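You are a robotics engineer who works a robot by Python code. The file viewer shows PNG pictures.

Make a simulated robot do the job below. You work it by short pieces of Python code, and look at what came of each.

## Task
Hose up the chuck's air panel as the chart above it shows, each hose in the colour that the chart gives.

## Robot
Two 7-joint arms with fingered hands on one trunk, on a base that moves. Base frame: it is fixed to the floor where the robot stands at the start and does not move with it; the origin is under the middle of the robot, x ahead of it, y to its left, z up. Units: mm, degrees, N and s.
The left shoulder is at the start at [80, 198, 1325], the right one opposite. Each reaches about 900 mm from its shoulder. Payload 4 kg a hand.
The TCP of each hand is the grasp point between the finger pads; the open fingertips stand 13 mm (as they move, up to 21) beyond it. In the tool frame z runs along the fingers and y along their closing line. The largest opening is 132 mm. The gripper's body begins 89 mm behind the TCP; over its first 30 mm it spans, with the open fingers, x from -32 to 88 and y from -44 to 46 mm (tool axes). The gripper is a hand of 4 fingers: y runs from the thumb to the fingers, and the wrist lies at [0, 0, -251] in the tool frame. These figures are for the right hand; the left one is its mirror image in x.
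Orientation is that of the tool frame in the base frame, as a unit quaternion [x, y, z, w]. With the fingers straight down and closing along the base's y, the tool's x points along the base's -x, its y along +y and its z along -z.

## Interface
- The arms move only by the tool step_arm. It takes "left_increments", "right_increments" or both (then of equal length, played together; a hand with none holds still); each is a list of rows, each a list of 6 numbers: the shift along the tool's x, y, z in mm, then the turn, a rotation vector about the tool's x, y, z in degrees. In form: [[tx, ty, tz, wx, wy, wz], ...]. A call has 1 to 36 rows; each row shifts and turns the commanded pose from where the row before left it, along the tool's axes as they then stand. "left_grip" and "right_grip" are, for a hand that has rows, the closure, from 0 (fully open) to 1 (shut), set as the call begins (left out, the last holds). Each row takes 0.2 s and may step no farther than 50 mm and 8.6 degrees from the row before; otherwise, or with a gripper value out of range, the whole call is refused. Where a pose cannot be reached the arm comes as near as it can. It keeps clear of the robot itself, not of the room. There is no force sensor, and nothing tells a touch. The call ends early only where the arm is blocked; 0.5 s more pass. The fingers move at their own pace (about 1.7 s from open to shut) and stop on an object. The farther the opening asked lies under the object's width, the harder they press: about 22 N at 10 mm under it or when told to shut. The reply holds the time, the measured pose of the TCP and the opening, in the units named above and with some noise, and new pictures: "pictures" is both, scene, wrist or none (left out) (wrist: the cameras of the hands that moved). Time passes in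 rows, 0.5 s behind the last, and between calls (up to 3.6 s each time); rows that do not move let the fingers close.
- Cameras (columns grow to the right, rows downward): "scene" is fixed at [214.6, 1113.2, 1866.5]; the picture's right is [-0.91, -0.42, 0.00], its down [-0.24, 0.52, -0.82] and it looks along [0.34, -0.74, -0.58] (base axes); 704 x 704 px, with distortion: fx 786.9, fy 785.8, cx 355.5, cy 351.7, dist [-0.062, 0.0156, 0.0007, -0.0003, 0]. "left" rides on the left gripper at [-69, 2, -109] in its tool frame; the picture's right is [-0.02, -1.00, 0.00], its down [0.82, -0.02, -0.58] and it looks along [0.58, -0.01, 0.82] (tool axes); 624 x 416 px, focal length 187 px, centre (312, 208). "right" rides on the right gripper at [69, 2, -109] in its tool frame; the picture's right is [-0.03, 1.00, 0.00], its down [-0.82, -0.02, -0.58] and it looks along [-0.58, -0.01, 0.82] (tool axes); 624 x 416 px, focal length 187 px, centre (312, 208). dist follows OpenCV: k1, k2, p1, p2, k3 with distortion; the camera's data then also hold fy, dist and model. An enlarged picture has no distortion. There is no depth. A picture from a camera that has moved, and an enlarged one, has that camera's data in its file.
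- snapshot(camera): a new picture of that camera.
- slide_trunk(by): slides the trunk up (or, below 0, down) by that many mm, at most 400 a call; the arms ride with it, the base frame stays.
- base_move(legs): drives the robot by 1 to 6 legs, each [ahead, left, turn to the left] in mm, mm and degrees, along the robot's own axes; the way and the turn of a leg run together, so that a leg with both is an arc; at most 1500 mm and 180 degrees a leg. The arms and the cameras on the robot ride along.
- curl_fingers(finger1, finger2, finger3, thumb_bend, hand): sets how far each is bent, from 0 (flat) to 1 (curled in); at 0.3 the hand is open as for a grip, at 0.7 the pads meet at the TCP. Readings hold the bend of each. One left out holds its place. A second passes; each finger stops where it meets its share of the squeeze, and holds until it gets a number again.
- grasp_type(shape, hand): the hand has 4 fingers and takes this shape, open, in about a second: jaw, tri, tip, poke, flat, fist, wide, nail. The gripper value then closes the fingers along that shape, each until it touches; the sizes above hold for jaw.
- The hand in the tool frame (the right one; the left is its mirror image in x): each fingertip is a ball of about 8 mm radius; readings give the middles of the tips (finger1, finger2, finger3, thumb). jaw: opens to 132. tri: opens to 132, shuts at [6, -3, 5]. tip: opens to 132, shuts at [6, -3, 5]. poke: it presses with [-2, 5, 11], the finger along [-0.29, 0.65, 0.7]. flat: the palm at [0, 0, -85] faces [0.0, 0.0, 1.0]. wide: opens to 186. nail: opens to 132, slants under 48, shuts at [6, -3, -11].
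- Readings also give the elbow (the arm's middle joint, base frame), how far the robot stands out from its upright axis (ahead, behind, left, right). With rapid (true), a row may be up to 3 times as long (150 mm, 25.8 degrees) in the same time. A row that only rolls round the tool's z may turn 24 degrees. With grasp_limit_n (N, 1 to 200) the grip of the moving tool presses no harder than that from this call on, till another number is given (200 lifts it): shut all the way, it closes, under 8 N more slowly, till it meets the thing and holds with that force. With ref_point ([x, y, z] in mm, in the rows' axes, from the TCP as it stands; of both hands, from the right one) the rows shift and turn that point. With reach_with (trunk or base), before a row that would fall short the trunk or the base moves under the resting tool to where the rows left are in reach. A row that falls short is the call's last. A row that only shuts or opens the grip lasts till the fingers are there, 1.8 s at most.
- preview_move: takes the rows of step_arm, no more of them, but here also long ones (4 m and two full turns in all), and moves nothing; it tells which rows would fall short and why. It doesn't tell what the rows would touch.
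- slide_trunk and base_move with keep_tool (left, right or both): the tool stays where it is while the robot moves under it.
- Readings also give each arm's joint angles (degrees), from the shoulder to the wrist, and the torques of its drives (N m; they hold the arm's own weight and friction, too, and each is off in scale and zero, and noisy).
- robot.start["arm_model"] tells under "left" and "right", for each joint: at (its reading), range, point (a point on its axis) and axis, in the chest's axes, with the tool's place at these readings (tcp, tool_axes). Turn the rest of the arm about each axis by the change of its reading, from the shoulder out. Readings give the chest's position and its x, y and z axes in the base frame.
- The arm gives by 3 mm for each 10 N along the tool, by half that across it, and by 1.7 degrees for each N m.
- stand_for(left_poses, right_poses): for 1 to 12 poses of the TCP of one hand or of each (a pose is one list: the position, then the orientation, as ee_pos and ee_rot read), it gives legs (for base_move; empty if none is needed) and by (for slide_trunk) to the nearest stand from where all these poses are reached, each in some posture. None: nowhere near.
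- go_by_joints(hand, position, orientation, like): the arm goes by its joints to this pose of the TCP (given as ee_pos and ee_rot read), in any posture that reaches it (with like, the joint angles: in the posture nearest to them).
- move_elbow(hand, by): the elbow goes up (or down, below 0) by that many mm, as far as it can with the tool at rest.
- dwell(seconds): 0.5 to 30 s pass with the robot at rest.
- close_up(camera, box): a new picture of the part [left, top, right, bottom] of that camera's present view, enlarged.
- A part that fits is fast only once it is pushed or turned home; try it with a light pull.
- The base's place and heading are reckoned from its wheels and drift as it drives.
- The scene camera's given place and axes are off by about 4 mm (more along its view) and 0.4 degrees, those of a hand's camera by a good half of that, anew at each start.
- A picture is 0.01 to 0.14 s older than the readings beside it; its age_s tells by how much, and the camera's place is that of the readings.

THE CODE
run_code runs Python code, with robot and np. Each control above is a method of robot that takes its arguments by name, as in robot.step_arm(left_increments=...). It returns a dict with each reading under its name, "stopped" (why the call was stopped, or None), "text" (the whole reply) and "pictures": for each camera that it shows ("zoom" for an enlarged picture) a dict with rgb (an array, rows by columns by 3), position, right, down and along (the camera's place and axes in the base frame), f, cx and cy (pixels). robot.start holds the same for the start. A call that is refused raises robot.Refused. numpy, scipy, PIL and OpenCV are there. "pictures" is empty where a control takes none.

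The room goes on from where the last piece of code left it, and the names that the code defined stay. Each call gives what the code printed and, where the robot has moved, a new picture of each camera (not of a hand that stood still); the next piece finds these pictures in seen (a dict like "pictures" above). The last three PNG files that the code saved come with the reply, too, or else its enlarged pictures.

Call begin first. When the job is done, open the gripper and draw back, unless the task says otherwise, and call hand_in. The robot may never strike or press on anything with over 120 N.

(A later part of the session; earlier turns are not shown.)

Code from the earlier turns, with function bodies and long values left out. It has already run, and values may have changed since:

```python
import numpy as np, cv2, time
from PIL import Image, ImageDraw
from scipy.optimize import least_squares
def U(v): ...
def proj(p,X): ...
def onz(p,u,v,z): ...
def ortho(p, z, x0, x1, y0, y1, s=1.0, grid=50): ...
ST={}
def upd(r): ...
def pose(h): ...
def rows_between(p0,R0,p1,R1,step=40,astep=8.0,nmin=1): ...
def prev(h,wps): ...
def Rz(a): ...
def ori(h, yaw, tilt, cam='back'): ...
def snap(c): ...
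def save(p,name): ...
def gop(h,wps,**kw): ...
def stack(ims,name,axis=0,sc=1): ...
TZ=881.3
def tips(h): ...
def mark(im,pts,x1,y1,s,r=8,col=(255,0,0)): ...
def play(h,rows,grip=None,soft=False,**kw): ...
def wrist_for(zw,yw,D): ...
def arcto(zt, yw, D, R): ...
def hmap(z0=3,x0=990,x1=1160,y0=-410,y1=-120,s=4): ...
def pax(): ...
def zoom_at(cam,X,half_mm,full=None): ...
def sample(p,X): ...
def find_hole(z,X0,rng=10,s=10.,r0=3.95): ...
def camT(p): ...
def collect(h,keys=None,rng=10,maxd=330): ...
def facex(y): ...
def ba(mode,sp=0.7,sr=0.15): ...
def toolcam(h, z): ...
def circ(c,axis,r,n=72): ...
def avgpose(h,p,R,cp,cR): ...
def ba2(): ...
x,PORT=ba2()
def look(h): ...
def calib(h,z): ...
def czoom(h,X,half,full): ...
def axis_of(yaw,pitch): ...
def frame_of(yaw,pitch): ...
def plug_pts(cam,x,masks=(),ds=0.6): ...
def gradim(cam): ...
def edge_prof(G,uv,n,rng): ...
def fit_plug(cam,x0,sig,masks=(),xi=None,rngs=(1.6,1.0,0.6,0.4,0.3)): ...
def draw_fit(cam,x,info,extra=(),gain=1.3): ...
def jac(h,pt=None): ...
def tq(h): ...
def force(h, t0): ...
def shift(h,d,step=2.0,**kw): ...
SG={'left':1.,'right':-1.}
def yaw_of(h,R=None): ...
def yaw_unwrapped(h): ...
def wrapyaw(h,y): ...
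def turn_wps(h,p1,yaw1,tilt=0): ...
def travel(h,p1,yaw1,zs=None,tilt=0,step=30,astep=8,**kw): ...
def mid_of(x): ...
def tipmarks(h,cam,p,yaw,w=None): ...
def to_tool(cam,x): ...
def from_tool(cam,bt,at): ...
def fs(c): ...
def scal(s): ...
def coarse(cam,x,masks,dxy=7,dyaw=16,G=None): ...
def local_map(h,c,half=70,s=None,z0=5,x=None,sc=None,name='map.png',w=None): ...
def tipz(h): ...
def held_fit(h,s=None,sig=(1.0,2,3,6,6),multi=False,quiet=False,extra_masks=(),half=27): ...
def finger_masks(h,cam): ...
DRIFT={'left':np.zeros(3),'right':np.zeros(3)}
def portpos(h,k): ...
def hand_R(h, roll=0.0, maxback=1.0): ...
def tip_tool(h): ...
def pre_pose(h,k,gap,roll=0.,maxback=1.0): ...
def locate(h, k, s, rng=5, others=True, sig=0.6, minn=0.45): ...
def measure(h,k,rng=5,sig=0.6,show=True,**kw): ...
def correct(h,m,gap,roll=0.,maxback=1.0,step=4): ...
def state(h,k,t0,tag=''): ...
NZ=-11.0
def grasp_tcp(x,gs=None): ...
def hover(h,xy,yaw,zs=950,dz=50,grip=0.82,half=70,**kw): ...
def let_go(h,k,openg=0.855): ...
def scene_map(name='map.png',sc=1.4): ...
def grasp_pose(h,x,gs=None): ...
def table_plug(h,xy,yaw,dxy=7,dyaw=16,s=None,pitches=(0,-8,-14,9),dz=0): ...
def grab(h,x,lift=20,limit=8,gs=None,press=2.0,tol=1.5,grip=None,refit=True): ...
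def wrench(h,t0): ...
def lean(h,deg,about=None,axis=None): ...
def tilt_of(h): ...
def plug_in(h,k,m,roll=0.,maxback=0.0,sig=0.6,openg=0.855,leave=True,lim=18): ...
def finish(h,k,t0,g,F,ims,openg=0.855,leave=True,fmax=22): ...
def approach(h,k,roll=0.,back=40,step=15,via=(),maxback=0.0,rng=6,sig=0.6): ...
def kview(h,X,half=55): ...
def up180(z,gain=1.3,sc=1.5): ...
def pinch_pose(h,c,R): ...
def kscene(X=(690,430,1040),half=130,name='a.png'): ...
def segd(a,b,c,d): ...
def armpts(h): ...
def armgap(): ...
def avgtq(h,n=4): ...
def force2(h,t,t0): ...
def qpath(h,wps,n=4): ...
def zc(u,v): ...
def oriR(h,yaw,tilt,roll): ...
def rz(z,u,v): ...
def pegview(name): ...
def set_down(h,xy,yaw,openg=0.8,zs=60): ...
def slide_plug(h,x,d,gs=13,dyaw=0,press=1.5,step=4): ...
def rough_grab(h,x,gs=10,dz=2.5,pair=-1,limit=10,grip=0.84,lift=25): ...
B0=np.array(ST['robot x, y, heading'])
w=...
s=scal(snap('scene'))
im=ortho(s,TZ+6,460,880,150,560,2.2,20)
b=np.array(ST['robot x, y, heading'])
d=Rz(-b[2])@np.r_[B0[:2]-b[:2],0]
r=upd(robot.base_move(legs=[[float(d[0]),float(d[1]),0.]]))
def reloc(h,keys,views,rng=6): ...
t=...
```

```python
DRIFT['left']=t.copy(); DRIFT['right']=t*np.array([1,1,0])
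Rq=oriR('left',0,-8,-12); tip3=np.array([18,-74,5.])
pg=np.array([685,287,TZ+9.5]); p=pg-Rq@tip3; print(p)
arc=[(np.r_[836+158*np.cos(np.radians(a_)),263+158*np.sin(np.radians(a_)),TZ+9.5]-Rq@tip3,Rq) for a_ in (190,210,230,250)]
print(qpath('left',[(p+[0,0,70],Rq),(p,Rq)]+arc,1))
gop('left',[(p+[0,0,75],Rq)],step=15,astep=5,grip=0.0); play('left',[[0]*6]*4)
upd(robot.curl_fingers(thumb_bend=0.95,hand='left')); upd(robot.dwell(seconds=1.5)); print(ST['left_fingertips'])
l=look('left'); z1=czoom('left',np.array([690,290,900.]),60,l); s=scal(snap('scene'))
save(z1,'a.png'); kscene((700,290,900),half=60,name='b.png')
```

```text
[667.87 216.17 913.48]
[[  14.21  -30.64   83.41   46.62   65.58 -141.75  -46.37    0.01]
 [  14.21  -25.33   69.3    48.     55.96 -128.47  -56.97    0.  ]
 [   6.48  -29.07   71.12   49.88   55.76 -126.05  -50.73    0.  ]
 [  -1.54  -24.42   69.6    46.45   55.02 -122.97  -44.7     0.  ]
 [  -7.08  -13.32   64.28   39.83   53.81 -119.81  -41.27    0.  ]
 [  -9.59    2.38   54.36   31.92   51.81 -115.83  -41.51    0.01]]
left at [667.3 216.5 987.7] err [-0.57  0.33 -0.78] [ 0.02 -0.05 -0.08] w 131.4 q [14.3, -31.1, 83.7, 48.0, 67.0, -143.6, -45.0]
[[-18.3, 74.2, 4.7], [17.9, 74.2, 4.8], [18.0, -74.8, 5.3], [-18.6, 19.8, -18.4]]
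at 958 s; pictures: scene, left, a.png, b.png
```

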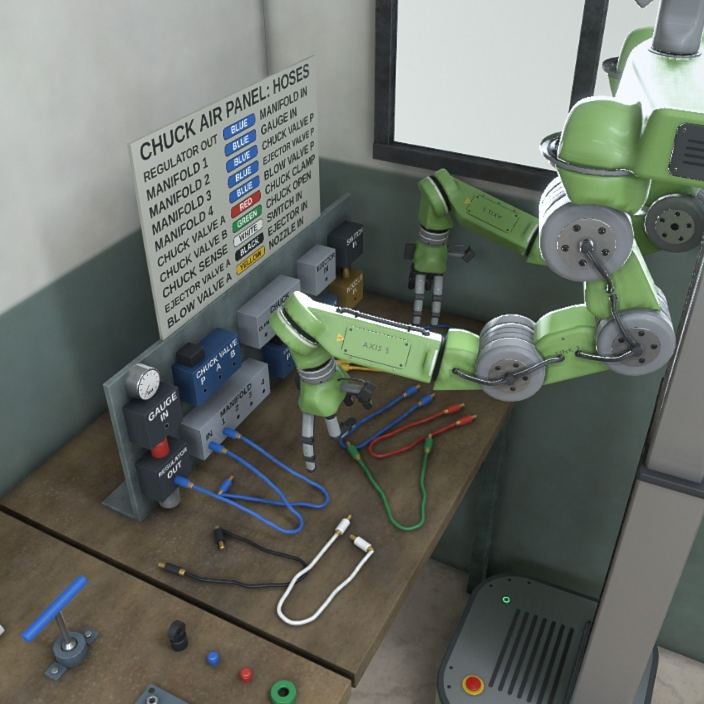

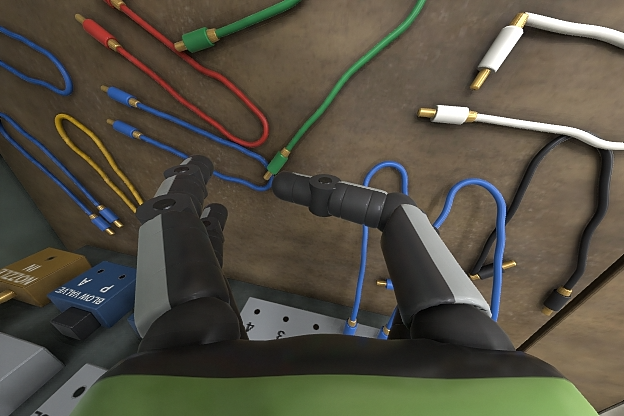

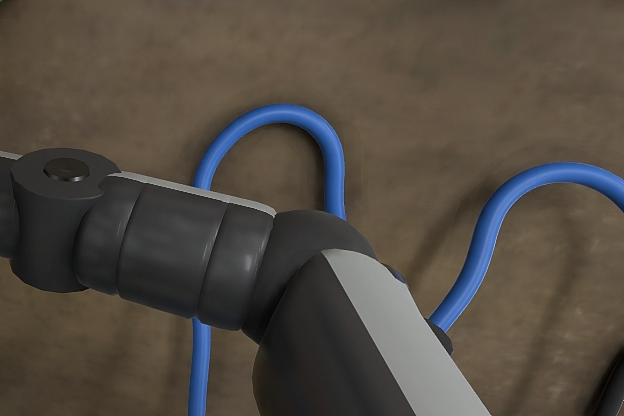

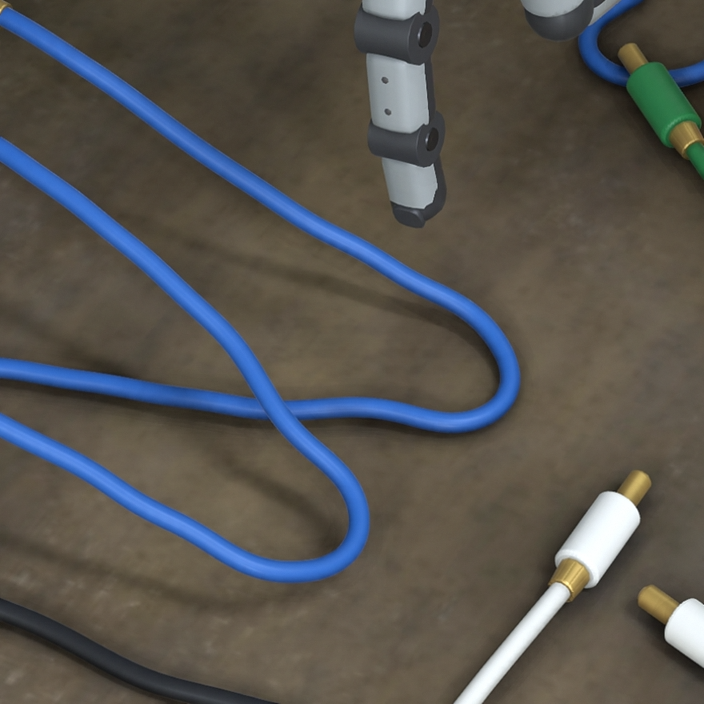

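```python
c=onz(z1,272,180,TZ+6); print(c,onz(z1,275,115,TZ+6))
pg=np.r_[c[:2],TZ+10]; p=pg-Rq@tip3
gop('left',[(p+[0,0,25],Rq)],step=10); t0=tq('left'); gop('left',[(p,Rq)],step=5); print(force('left',t0))
C=PORT['M1']+DRIFT['left']-34.5*pax()[0]; rad=np.linalg.norm(pg[:2]-C[:2]); print(C,rad)
def arcp(a_,rad): return (np.r_[C[0]+rad*np.cos(np.radians(a_)),C[1]+rad*np.sin(np.radians(a_)),TZ+10]-Rq@tip3,Rq)
gop('left',[arcp(190,rad),arcp(205,rad-5),arcp(220,rad-10),arcp(235,rad-8),arcp(250,rad)],step=7)
kscene((760,230,900),half=90)
```

```text
[686.19 278.8  887.3 ] [664.46 275.33 887.3 ]
left at [669.4 208.8 939.5] err [0.34 0.84 0.52] [0.16 0.2  0.12] w 41.3 q [13.0, -27.3, 73.4, 50.4, 61.4, -136.0, -49.9]
left at [667.7 206.1 912.7] err [-1.36 -1.86 -1.28] [-0.42 -0.04  0.07] w 41.3 q [13.0, -25.7, 68.3, 51.0, 58.3, -131.0, -53.9]
[ 0.02 -0.11 -0.88]
[837.28 261.11 955.2 ] 152.12041554634487
left at [768.3  45.8 916.4] err [ 0.18 -1.53  2.42] [ 0.14  0.4  -0.13] w 41.3 q [-9.3, 2.7, 54.8, 32.5, 53.0, -118.3, -40.2]
at 968 s; pictures: scene, left, a.png
```

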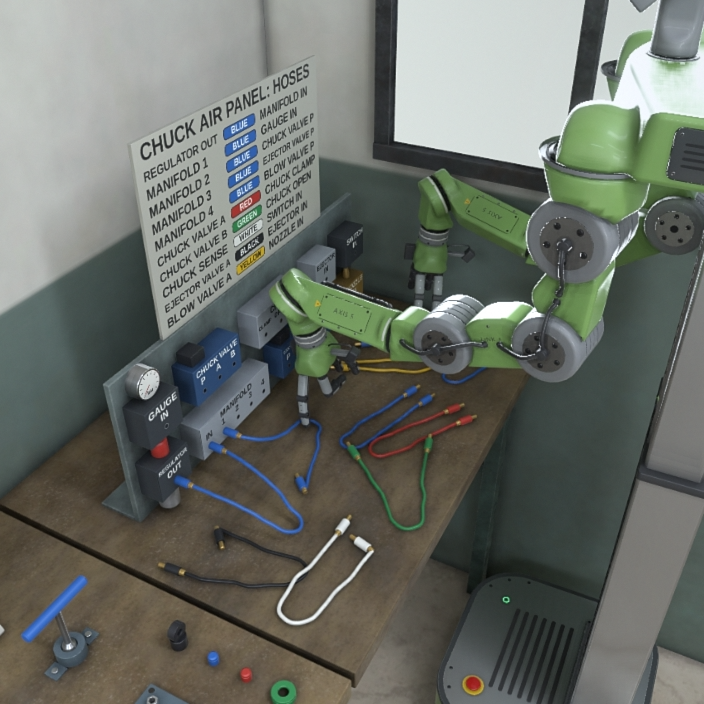

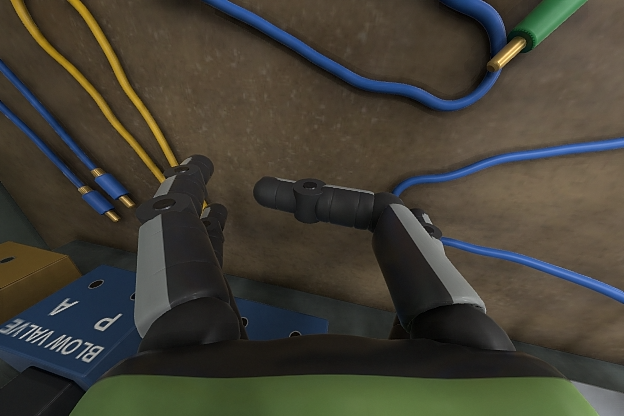

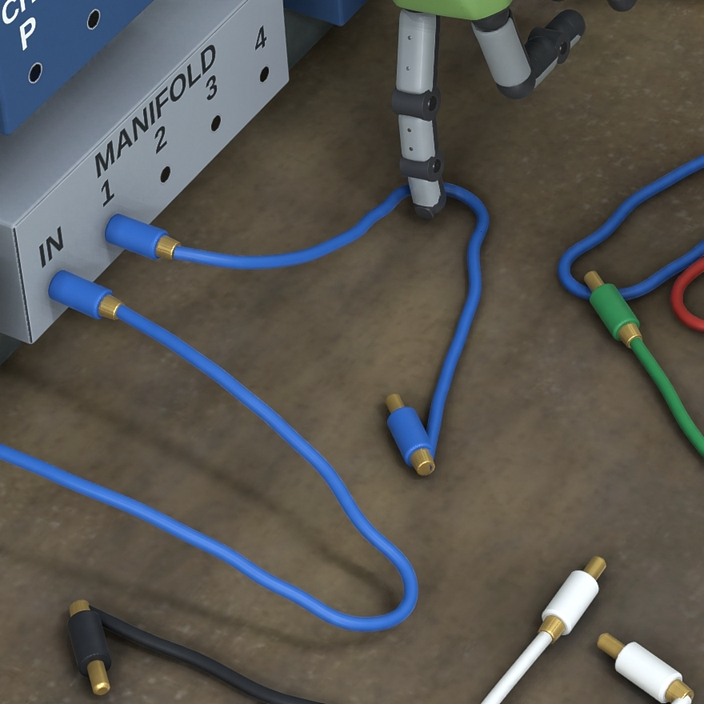

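```python
shift('left',[-4,6,8],step=4); shift('left',[0,0,75],step=12)
r=upd(robot.grasp_type(shape='nail',hand='left'))
s=scal(snap('scene')); im=ortho(s,TZ+6,620,880,60,380,2.8,20); im.save('map.png')
```

```text
at 972 s; pictures: scene, left, map.png
```

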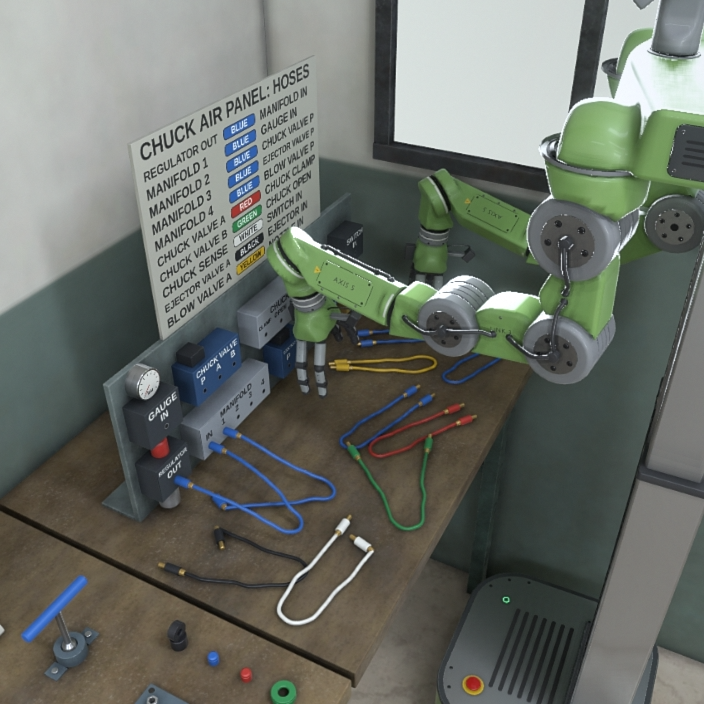

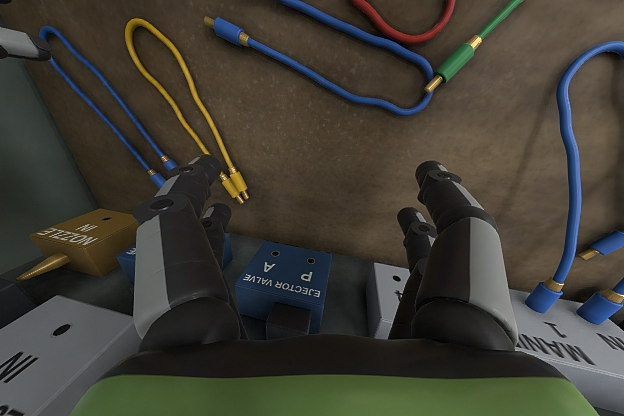

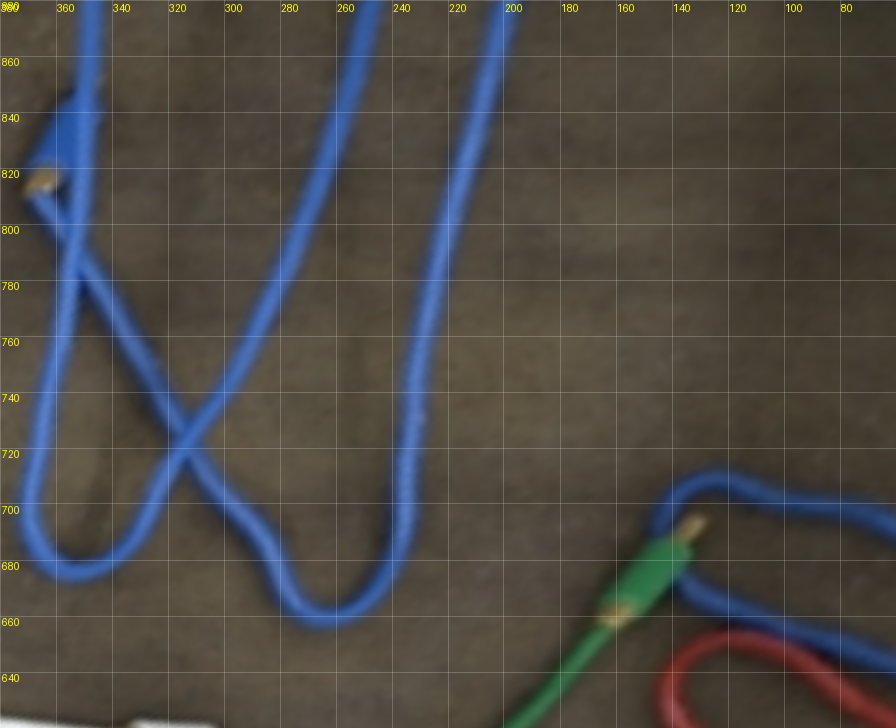

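```python
gop('left',[(np.array([760,250,1020.]),ori('left',0,5)),(np.array([740,440,1030.]),ori('left',0,5))],step=25,astep=6,grip=0.82)
Rq=oriR('right',15,-5,-10); tip2=np.array([-18,74,5.])
pg=np.array([684,262,TZ+10]); p=pg-Rq@tip2; print(p)
def arcp(a_,rad): return (np.r_[C[0]+rad*np.cos(np.radians(a_)),C[1]+rad*np.sin(np.radians(a_)),TZ+10]-Rq@tip2,Rq)
w=[(np.array([690,0,1000.]),ori('right',20,0)),(p+[0,0,70],Rq)]
print(qpath('right',w+[(p,Rq),arcp(215,145),arcp(250,152)],1)); print(prev('right',w+[(p,Rq),arcp(215,145),arcp(250,152)])[:300])
```

```text
left at [ 740.   442.1 1029.6] err [ 0.   2.1 -0.4] [-0.   -0.27  0.11] w 22.4 q [35.2, -2.9, 67.7, 43.6, 50.8, -131.0, -75.7]
[685.67 188.18 910.6 ]
[[-31.6  -16.14  73.36  48.21 130.73 133.43  51.5    0.01]
 [-51.79  38.75  27.47  24.22 131.03 124.88  82.14   0.03]
 [-51.79  49.34   7.34  21.48 140.95 106.78  93.08   0.03]
 [-43.32  28.76  26.14  31.49 134.06 117.34  78.43   0.01]
 [-34.12  35.87  20.48  27.15 135.85 111.47  72.8    0.  ]]
every row is in reach
right fingertips at the last pose, as now bent (base frame): [[751.0, 110.0, 893.0], [786.0, 118.0, 890.0], [824.0, -22.0, 915.0], [789.0, -31.0, 918.0]]
at 976 s; pictures: scene, left
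```

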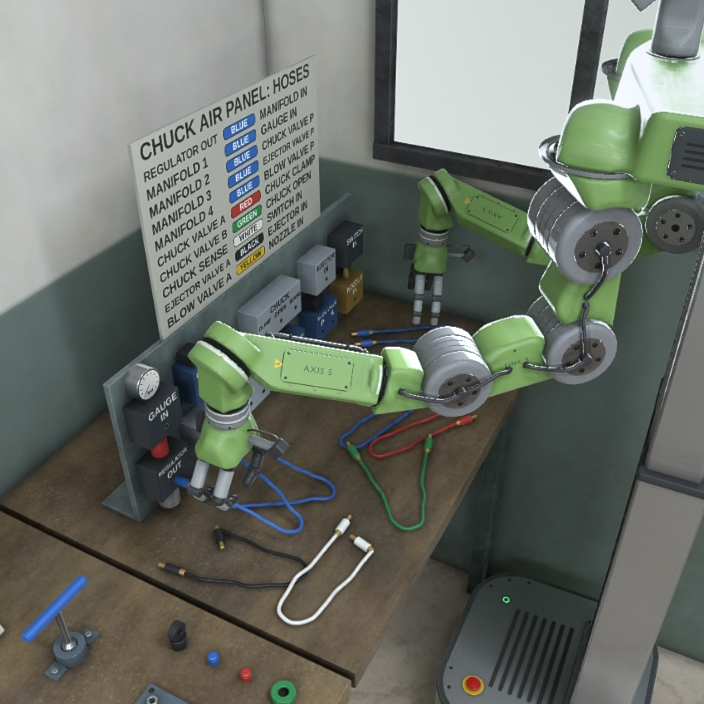

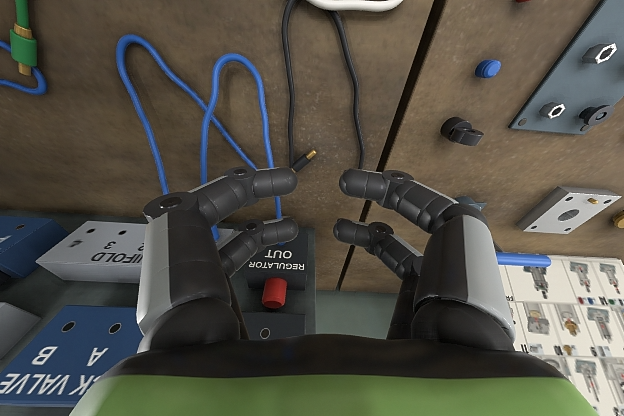

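```python
Rq=oriR('right',15,0,-9); p=pg-Rq@tip2
gop('right',[(np.array([690,0,1000.]),ori('right',20,0)),(p+[0,0,70],Rq)],step=20,astep=6); print(armgap())
upd(robot.curl_fingers(finger1=0.95,hand='right')); upd(robot.dwell(seconds=1.5)); print(ST['right_fingertips'])
r=look('right'); z1=czoom('right',np.array([680,260,890.]),55,r); im=Image.fromarray(z1['rgb']); d=ImageDraw.Draw(im)
d.line([tuple(u) for u in proj(z1,circ(pg,np.array([0,0,1.]),8))],fill=(255,0,255)); im.save('a.png')
```

```text
right at [686.7 188.4 977.3] err [ 1.37  0.9  -0.51] [-0.18  0.25  0.2 ] w 131.9 q [-52.7, 29.8, 35.4, 28.0, 130.6, 122.2, 84.0]
(np.float64(154.59781000715387), array([ 586.95,  352.25, 1228.24]), array([ 675.32,  225.46, 1224.31]), 3, 3)
[[18.9, 11.1, 6.2], [-17.6, 74.6, 4.8], [-18.0, -73.6, 4.5], [17.7, -74.2, 6.0]]
at 984 s; pictures: scene, right, a.png
```

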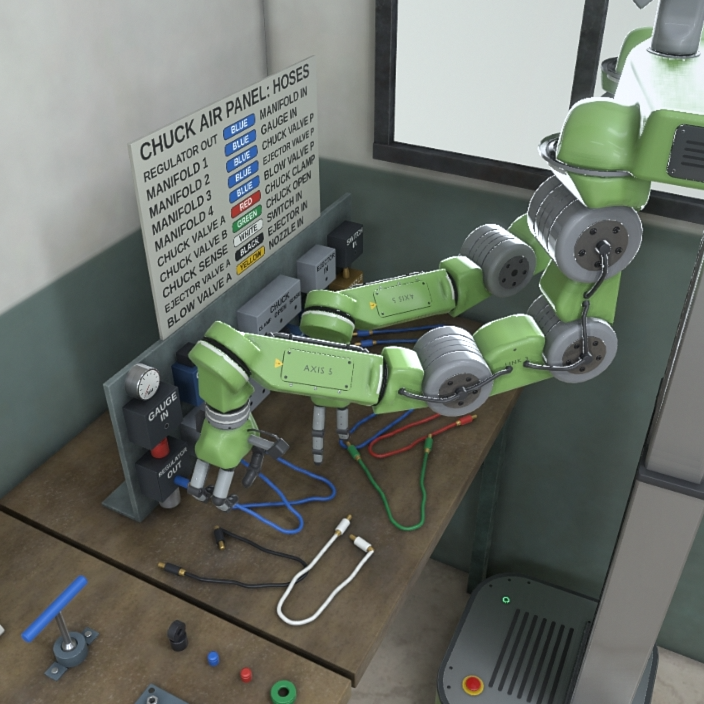

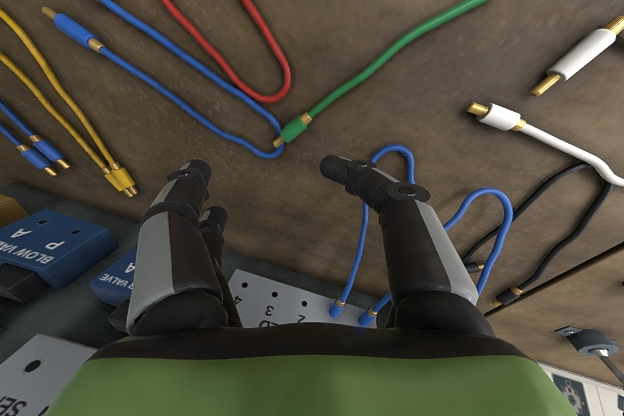

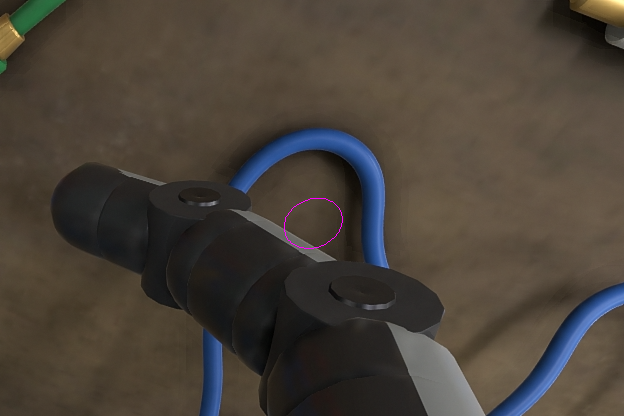

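```python
upd(robot.dwell(seconds=1.5)); print(ST['right_fingertips'])
gop('right',[(p+[0,0,25],Rq)],step=10); t0=tq('right'); gop('right',[(p,Rq)],step=5); print(force('right',t0))
gop('right',[arcp(195,150),arcp(210,145),arcp(225,142),arcp(238,146),arcp(250,152)],step=7)
s=scal(snap('scene')); im=ortho(s,TZ+6,620,880,60,380,2.8,20); im.save('map.png')
l=look('left'); im=ortho(czoom('left',np.array([730,250,890.]),80,l),TZ+6,660,800,180,340,5,10); im.save('a.png')
```

```text
[[17.1, -13.3, -6.7], [-17.6, 74.6, 4.8], [-18.0, -73.6, 4.5], [17.7, -74.2, 6.0]]
right at [685.2 188.  931.8] err [-0.13  0.5  -1.01] [-0.13 -0.11 -0.  ] w 45.6 q [-52.8, 32.5, 26.3, 28.6, 135.4, 113.3, 89.8]
right at [685.1 187.6 907.7] err [-0.23  0.1  -0.11] [ 0.21  0.04 -0.25] w 47.6 q [-52.7, 35.3, 20.5, 27.8, 138.6, 107.7, 93.0]
[0.01 0.01 0.18]
right at [786.5  43.2 909.1] err [-0.12 -0.57  1.29] [ 0.3   0.17 -0.14] w 51.6 q [-34.2, 25.7, 28.6, 32.3, 137.1, 108.4, 74.1]
at 995 s; pictures: scene, right, map.png, a.png
```

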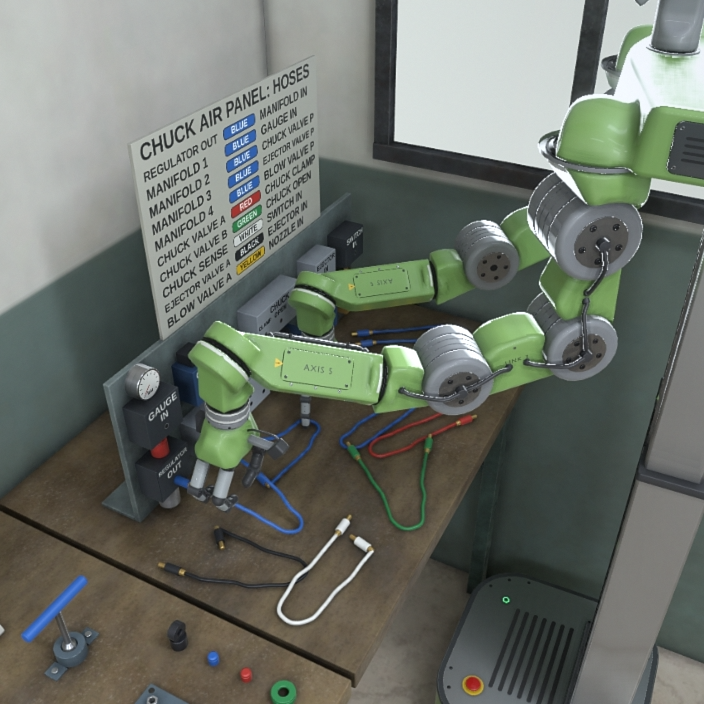

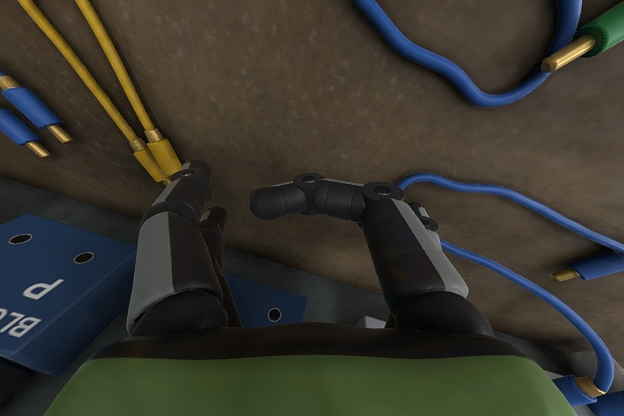

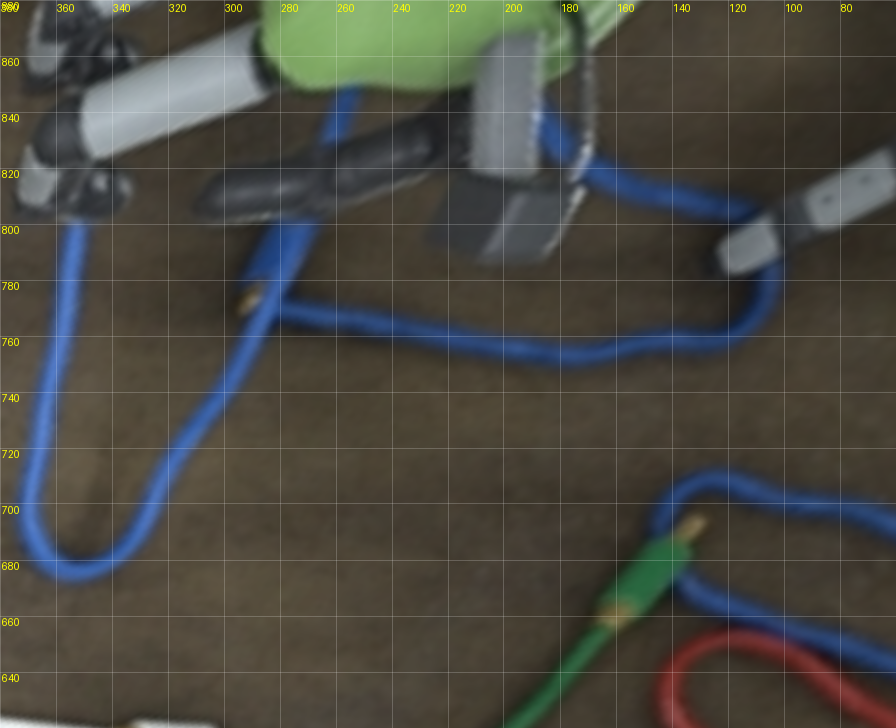

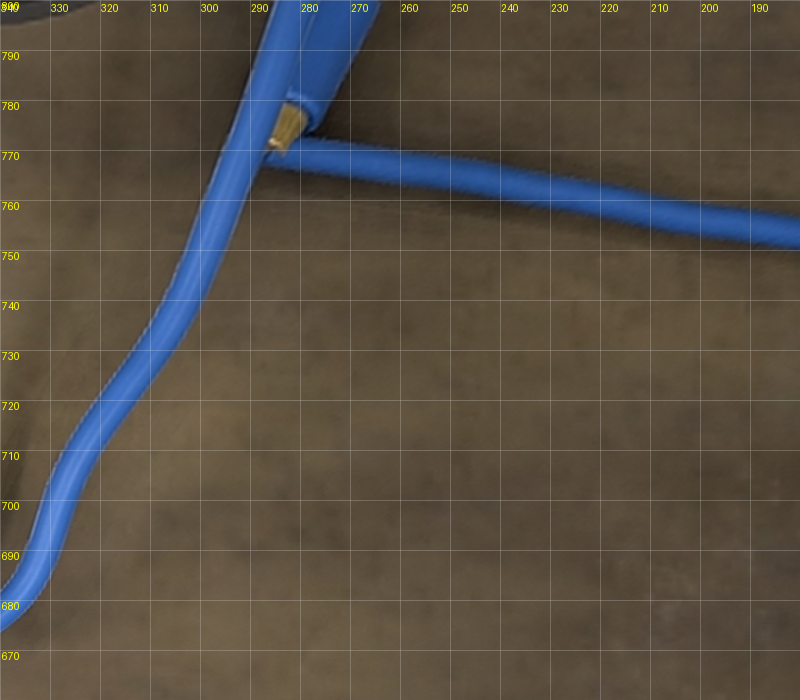

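```python
h='left'; Rl=oriR(h,-8,0,-8); p=np.array([762,222,TZ+9.5+NZ]); 
w=[(np.array([745,290,1010.]),ori(h,0,0)),(p+[0,0,75],Rl)]
print(qpath(h,w+[(p,Rl),(p+[-70,0,0],Rl)],1)); print(prev(h,w+[(p,Rl),(p+[-70,0,0],Rl)])[:300])
gop(h,w,step=15,astep=5,grip=1.0,grasp_limit_n=8); play(h,[[0]*6]*3); print(armgap(),ST['left_fingertips'])
l=look('left'); im=ortho(czoom('left',np.array([760,240,890.]),80,l),TZ+6,690,840,160,330,5,10); im.save('a.png')
```

```text
[[  15.64  -15.73   75.62   45.37   48.99 -133.06  -55.81    0.  ]
 [  10.66  -10.25   65.64   42.13   50.99 -124.12  -63.38    0.  ]
 [  10.67   -5.29   52.74   40.38   42.99 -109.79  -72.57    0.  ]
 [  12.54  -23.69   60.61   53.19   44.76 -113.37  -72.29    0.  ]]
every row is in reach
left fingertips at the last pose, as now bent (base frame): [[672.0, 206.0, 895.0], [708.0, 201.0, 895.0], [713.0, 240.0, 890.0], [678.0, 245.0, 889.0]]
left at [762.8 221.5 957.7] err [ 0.8 -0.5  2.9] [-0.17 -0.09 -0.04] w 0.0 q [10.7, -10.8, 67.0, 41.3, 51.0, -123.9, -63.5]
(np.float64(167.43403517735376), array([ 764.92,  245.02, 1137.62]), array([ 776.45,   79.36, 1158.99]), 4, 3) [[-18.4, 4.5, -10.7], [18.0, 5.4, -11.0], [17.6, -6.5, -10.8], [-17.4, -6.4, -11.2]]
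at 1000 s; pictures: scene, left, a.png
```

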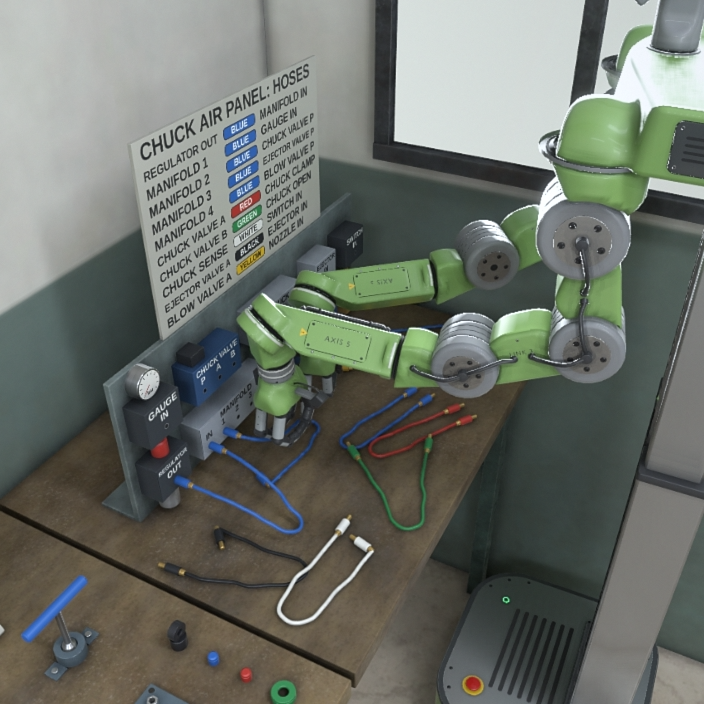

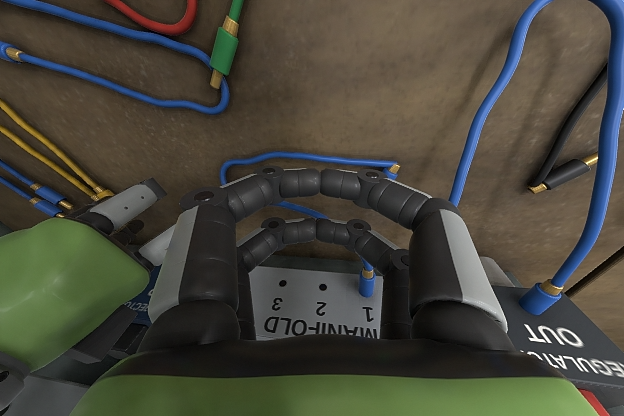

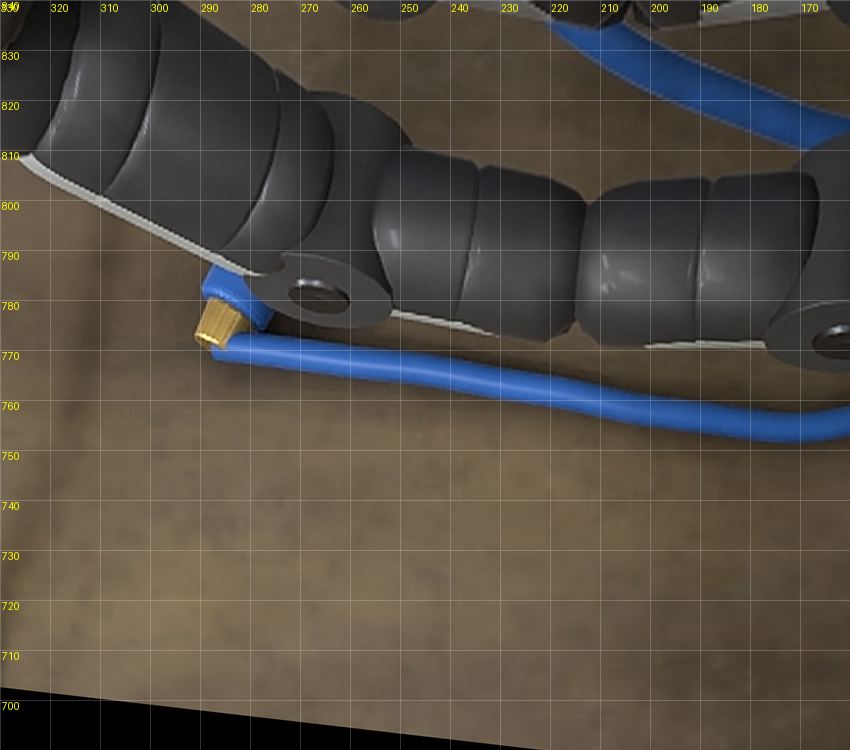

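```python
p=np.array([761,222,TZ+10+NZ]); gop(h,[(p+[0,0,20],Rl)],step=10); t0=tq(h); gop(h,[(p,Rl)],step=5); print(force(h,t0))
gop(h,[(np.array([733,219,p[2]]),oriR(h,6,0,-8)),(np.array([704,208,p[2]]),oriR(h,22,0,-8))],step=5,astep=3); print(armgap()[0])
shift(h,[2,1,50],step=8); play(h,[[0]*6]*3,grip=0.82)
l=look('left'); im=ortho(czoom('left',np.array([710,250,890.]),80,l),TZ+6,640,790,170,340,5,10); im.save('a.png')
kscene((720,250,900),half=70,name='b.png')
```

```text
left at [760.6 222.5 900.1] err [-0.4  0.5 -0.2] [-0.16  0.02 -0.05] w 0.0 q [10.9, -8.0, 57.3, 41.1, 45.0, -113.4, -70.6]
left at [760.2 222.1 879.2] err [-0.8  0.1 -1.1] [ 0.32  0.33 -0.07] w 0.0 q [10.6, -5.9, 53.5, 40.0, 42.7, -109.8, -72.5]
[ 0.14  0.23 -0.1 ]
left at [705.6 207.1 879.8] err [ 1.6 -0.9 -0.5] [ 0.09 -0.17  0.2 ] w 0.0 q [10.3, -27.6, 65.0, 51.6, 41.0, -105.0, -44.5]
183.90491064164516
at 1010 s; pictures: scene, left, a.png, b.png
```

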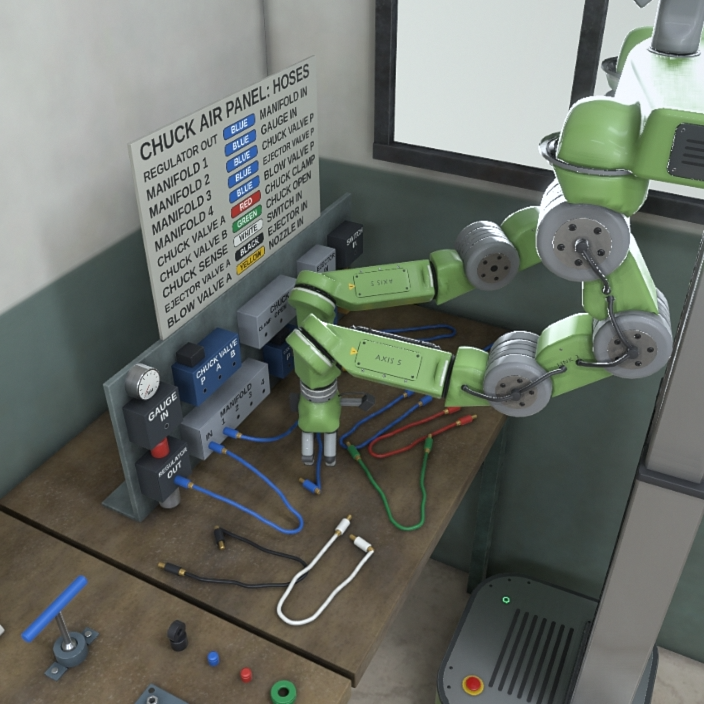

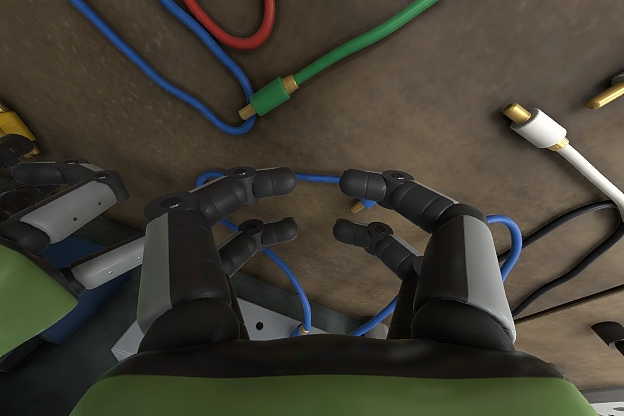

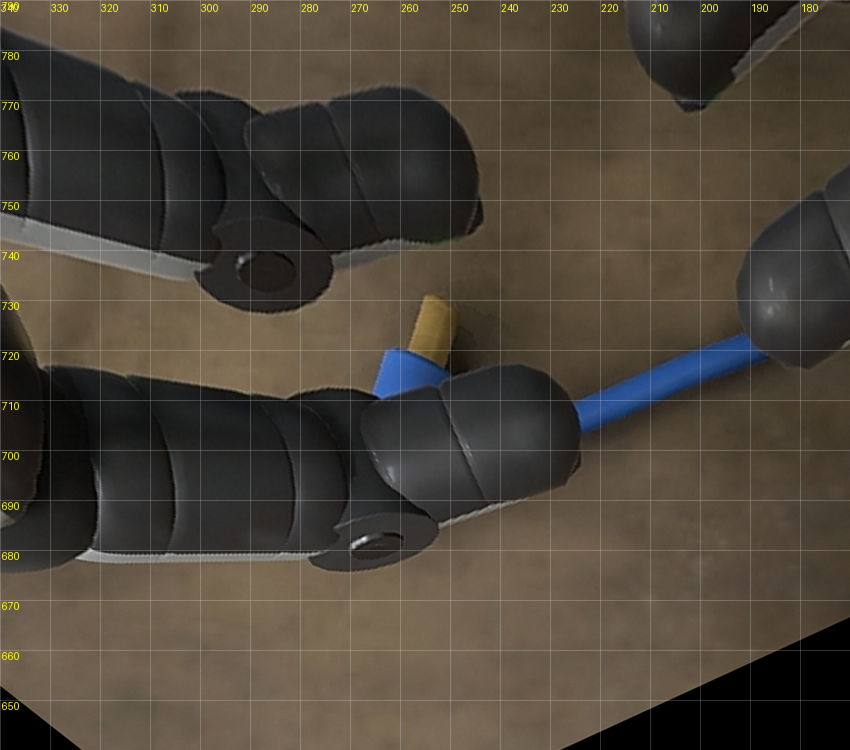

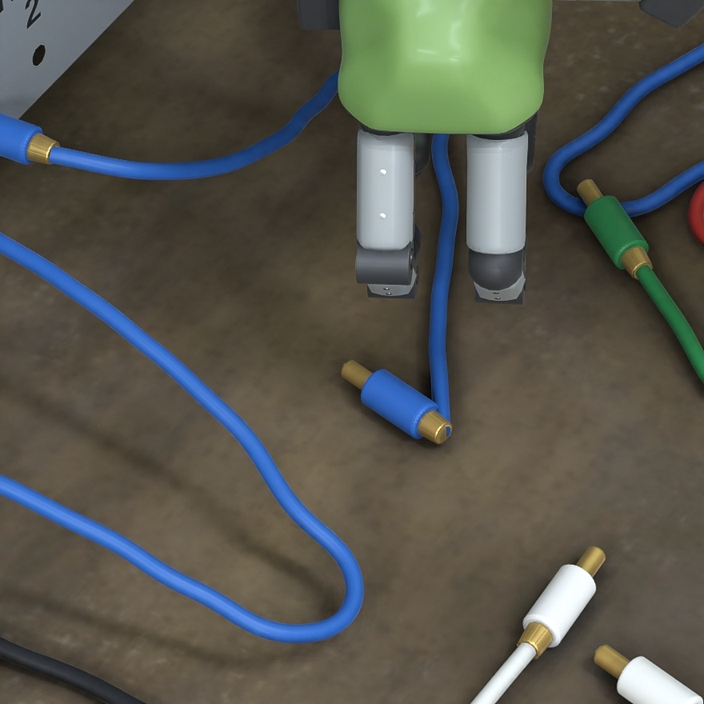

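```python
x,info=hover(h,(703,262),-15,zs=930)
```

```text
plug [717.22 255.92 887.91 -17.34  -0.1 ] good 0.67
at 1011 s; pictures: scene, left, map.png
```

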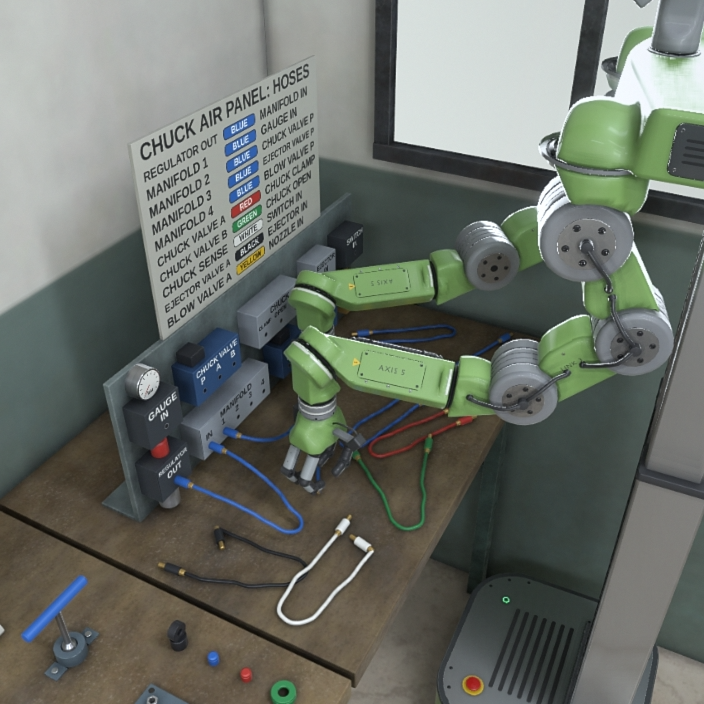

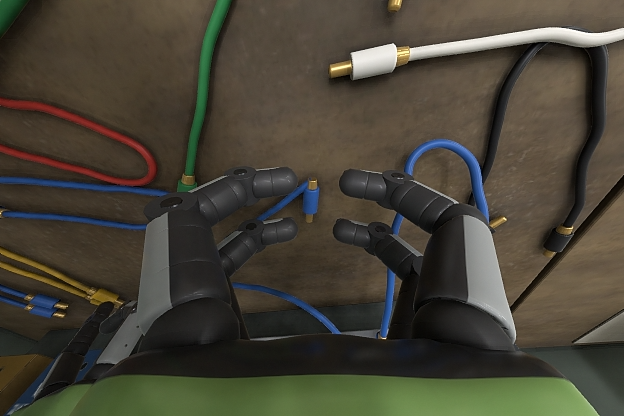

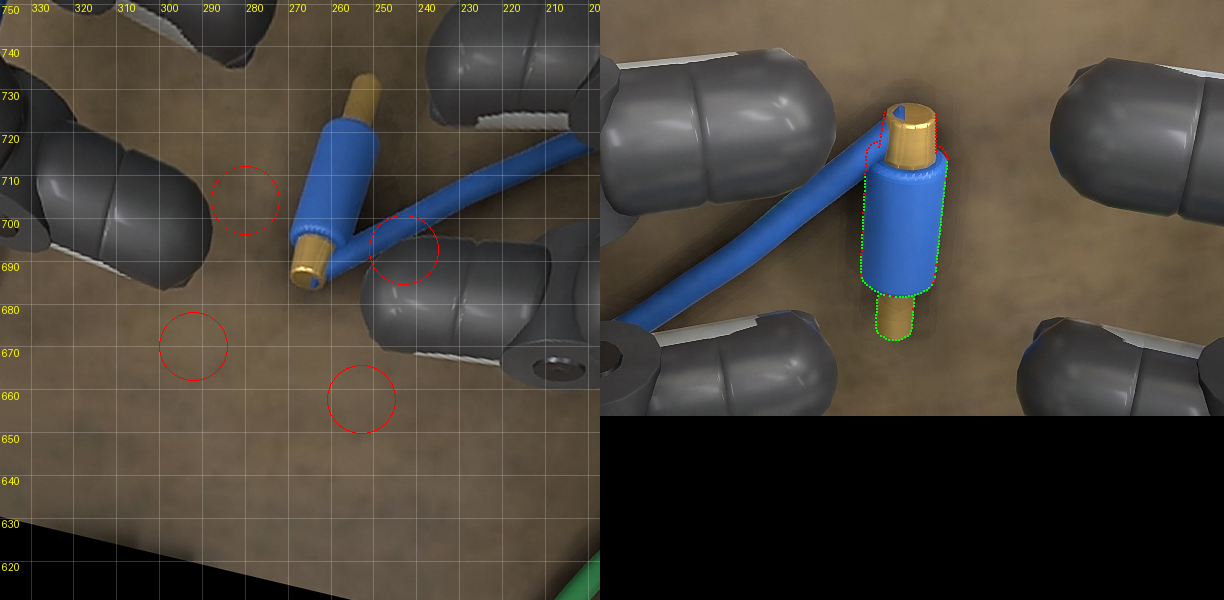

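```python
def turn_plug(h,x,yaw2,joint2=None,gs=5.5,dz=3.0,tilt=-12,limit=8,lift=8):
    R=ori(h,x[3],tilt); off=np.array([SG[h]*18,0,NZ]); c=x[:3]-gs*axis_of(x[3],0)+[0,0,dz]; p=c-R@off
    J=x[:3]-34.5*axis_of(x[3],0); J2=J if joint2 is None else np.r_[joint2,J[2]]
    gop(h,[(p+[0,0,22],R)],step=10,astep=4,verbose=False,grip=0.84); s=look(h); t0=tq(h)
    play(h,rows_between(s['p'],s['R'],p+[0,0,14],R,5,3)+rows_between(p+[0,0,14],R,p,R,3)); s=look(h); print('down',s['p']-p,force(h,t0).round(1))
    play(h,[[0]*6]*6,grip=1.0,grasp_limit_n=limit); print(ST[h+'_fingertips']); s=look(h); i1=Image.fromarray(czoom(h,c,40,s)['rgb'])
    w=[(p+[0,0,lift],R)]; n=max(1,int(np.ceil(abs(yaw2-x[3])/20)))
    for t in np.linspace(0,1,n+1)[1:]:
        yw=x[3]+(yaw2-x[3])*t; R2=ori(h,yw,tilt); c2=J+(J2-J)*t+(34.5-gs)*axis_of(yw,0)+[0,0,dz]; w.append((c2-R2@off+[0,0,lift],R2))
    gop(h,w+[(c2-R2@off+[0,0,1],R2)],step=6,astep=6,verbose=False)
    s=look(h); i2=Image.fromarray(czoom(h,c2,40,s)['rgb']); stack([i1,i2],'fit.png',1)
    play(h,[[0]*6]*4,grip=0.82); shift(h,[0,0,30],step=8)
    return (J2+21.5*axis_of(yaw2,0))[:2]
xy=turn_plug(h,x,85,joint2=(682,262)); print(armgap()[0])
x,info=hover(h,xy,85,zs=915)
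```

```text
down [-0.77 -0.02  0.66] [ 0.2  0.1 -0.6]
[[-18.5, 5.4, -8.6], [18.1, 13.4, -10.6], [17.5, -12.6, -11.3], [-18.5, -5.7, -10.1]]
246.35696931551064
plug [686.9  297.57 886.97  85.86  -5.77] good 0.72
at 1025 s; pictures: scene, left, fit.png, map.png
```

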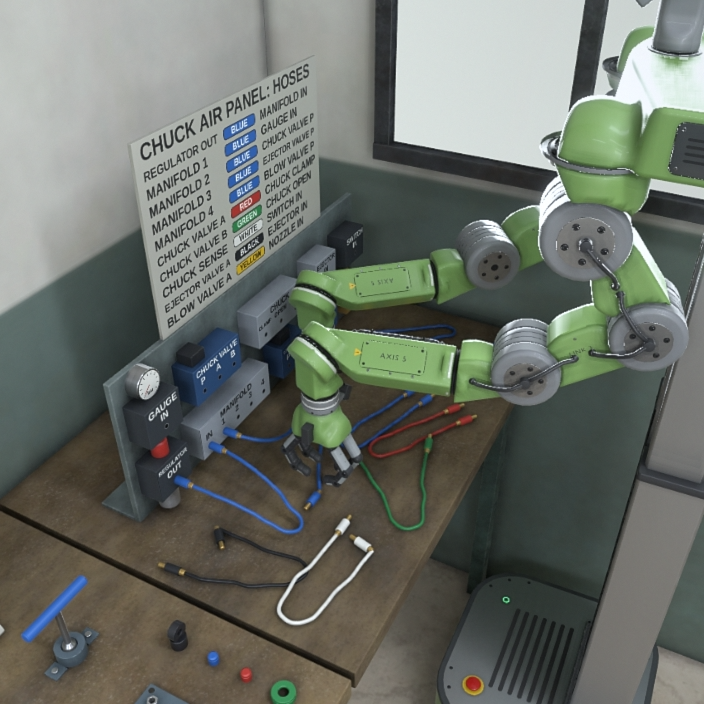

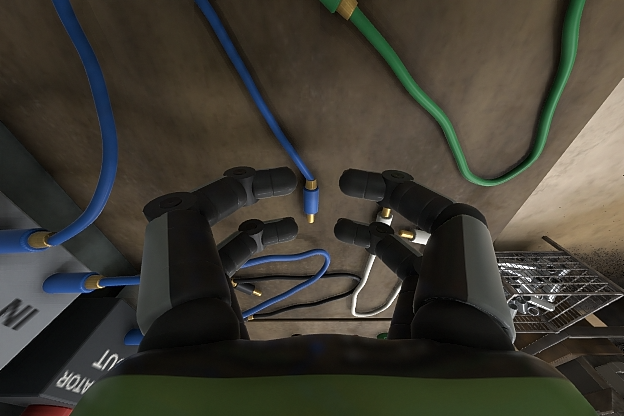

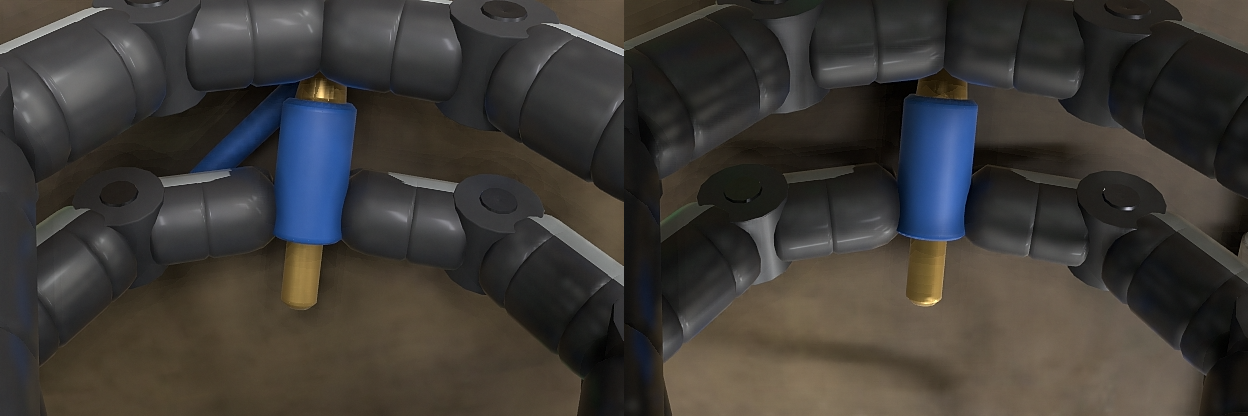

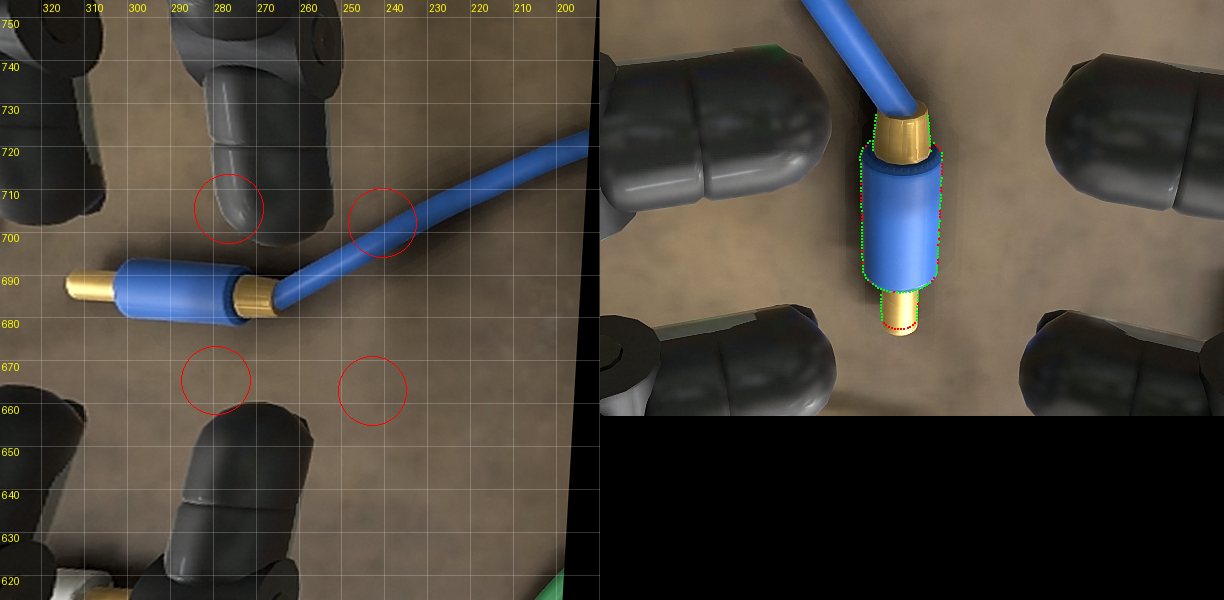

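```python
x[4]=0; x[2]=TZ+7
xy=turn_plug(h,x,118,dz=1.5,gs=9); print(armgap()[0])
x,info=hover(h,xy,118,zs=915)
```

```text
down [-1.    0.54  0.05] [0.4 0.6 0.1]
[[-18.4, 5.1, -9.0], [18.0, 12.3, -11.3], [18.3, -12.4, -11.0], [-18.1, -5.6, -10.6]]
243.00132934833846
plug [667.08 292.93 887.74 117.12   0.32] good 0.69
at 1037 s; pictures: scene, left, fit.png, map.png
```

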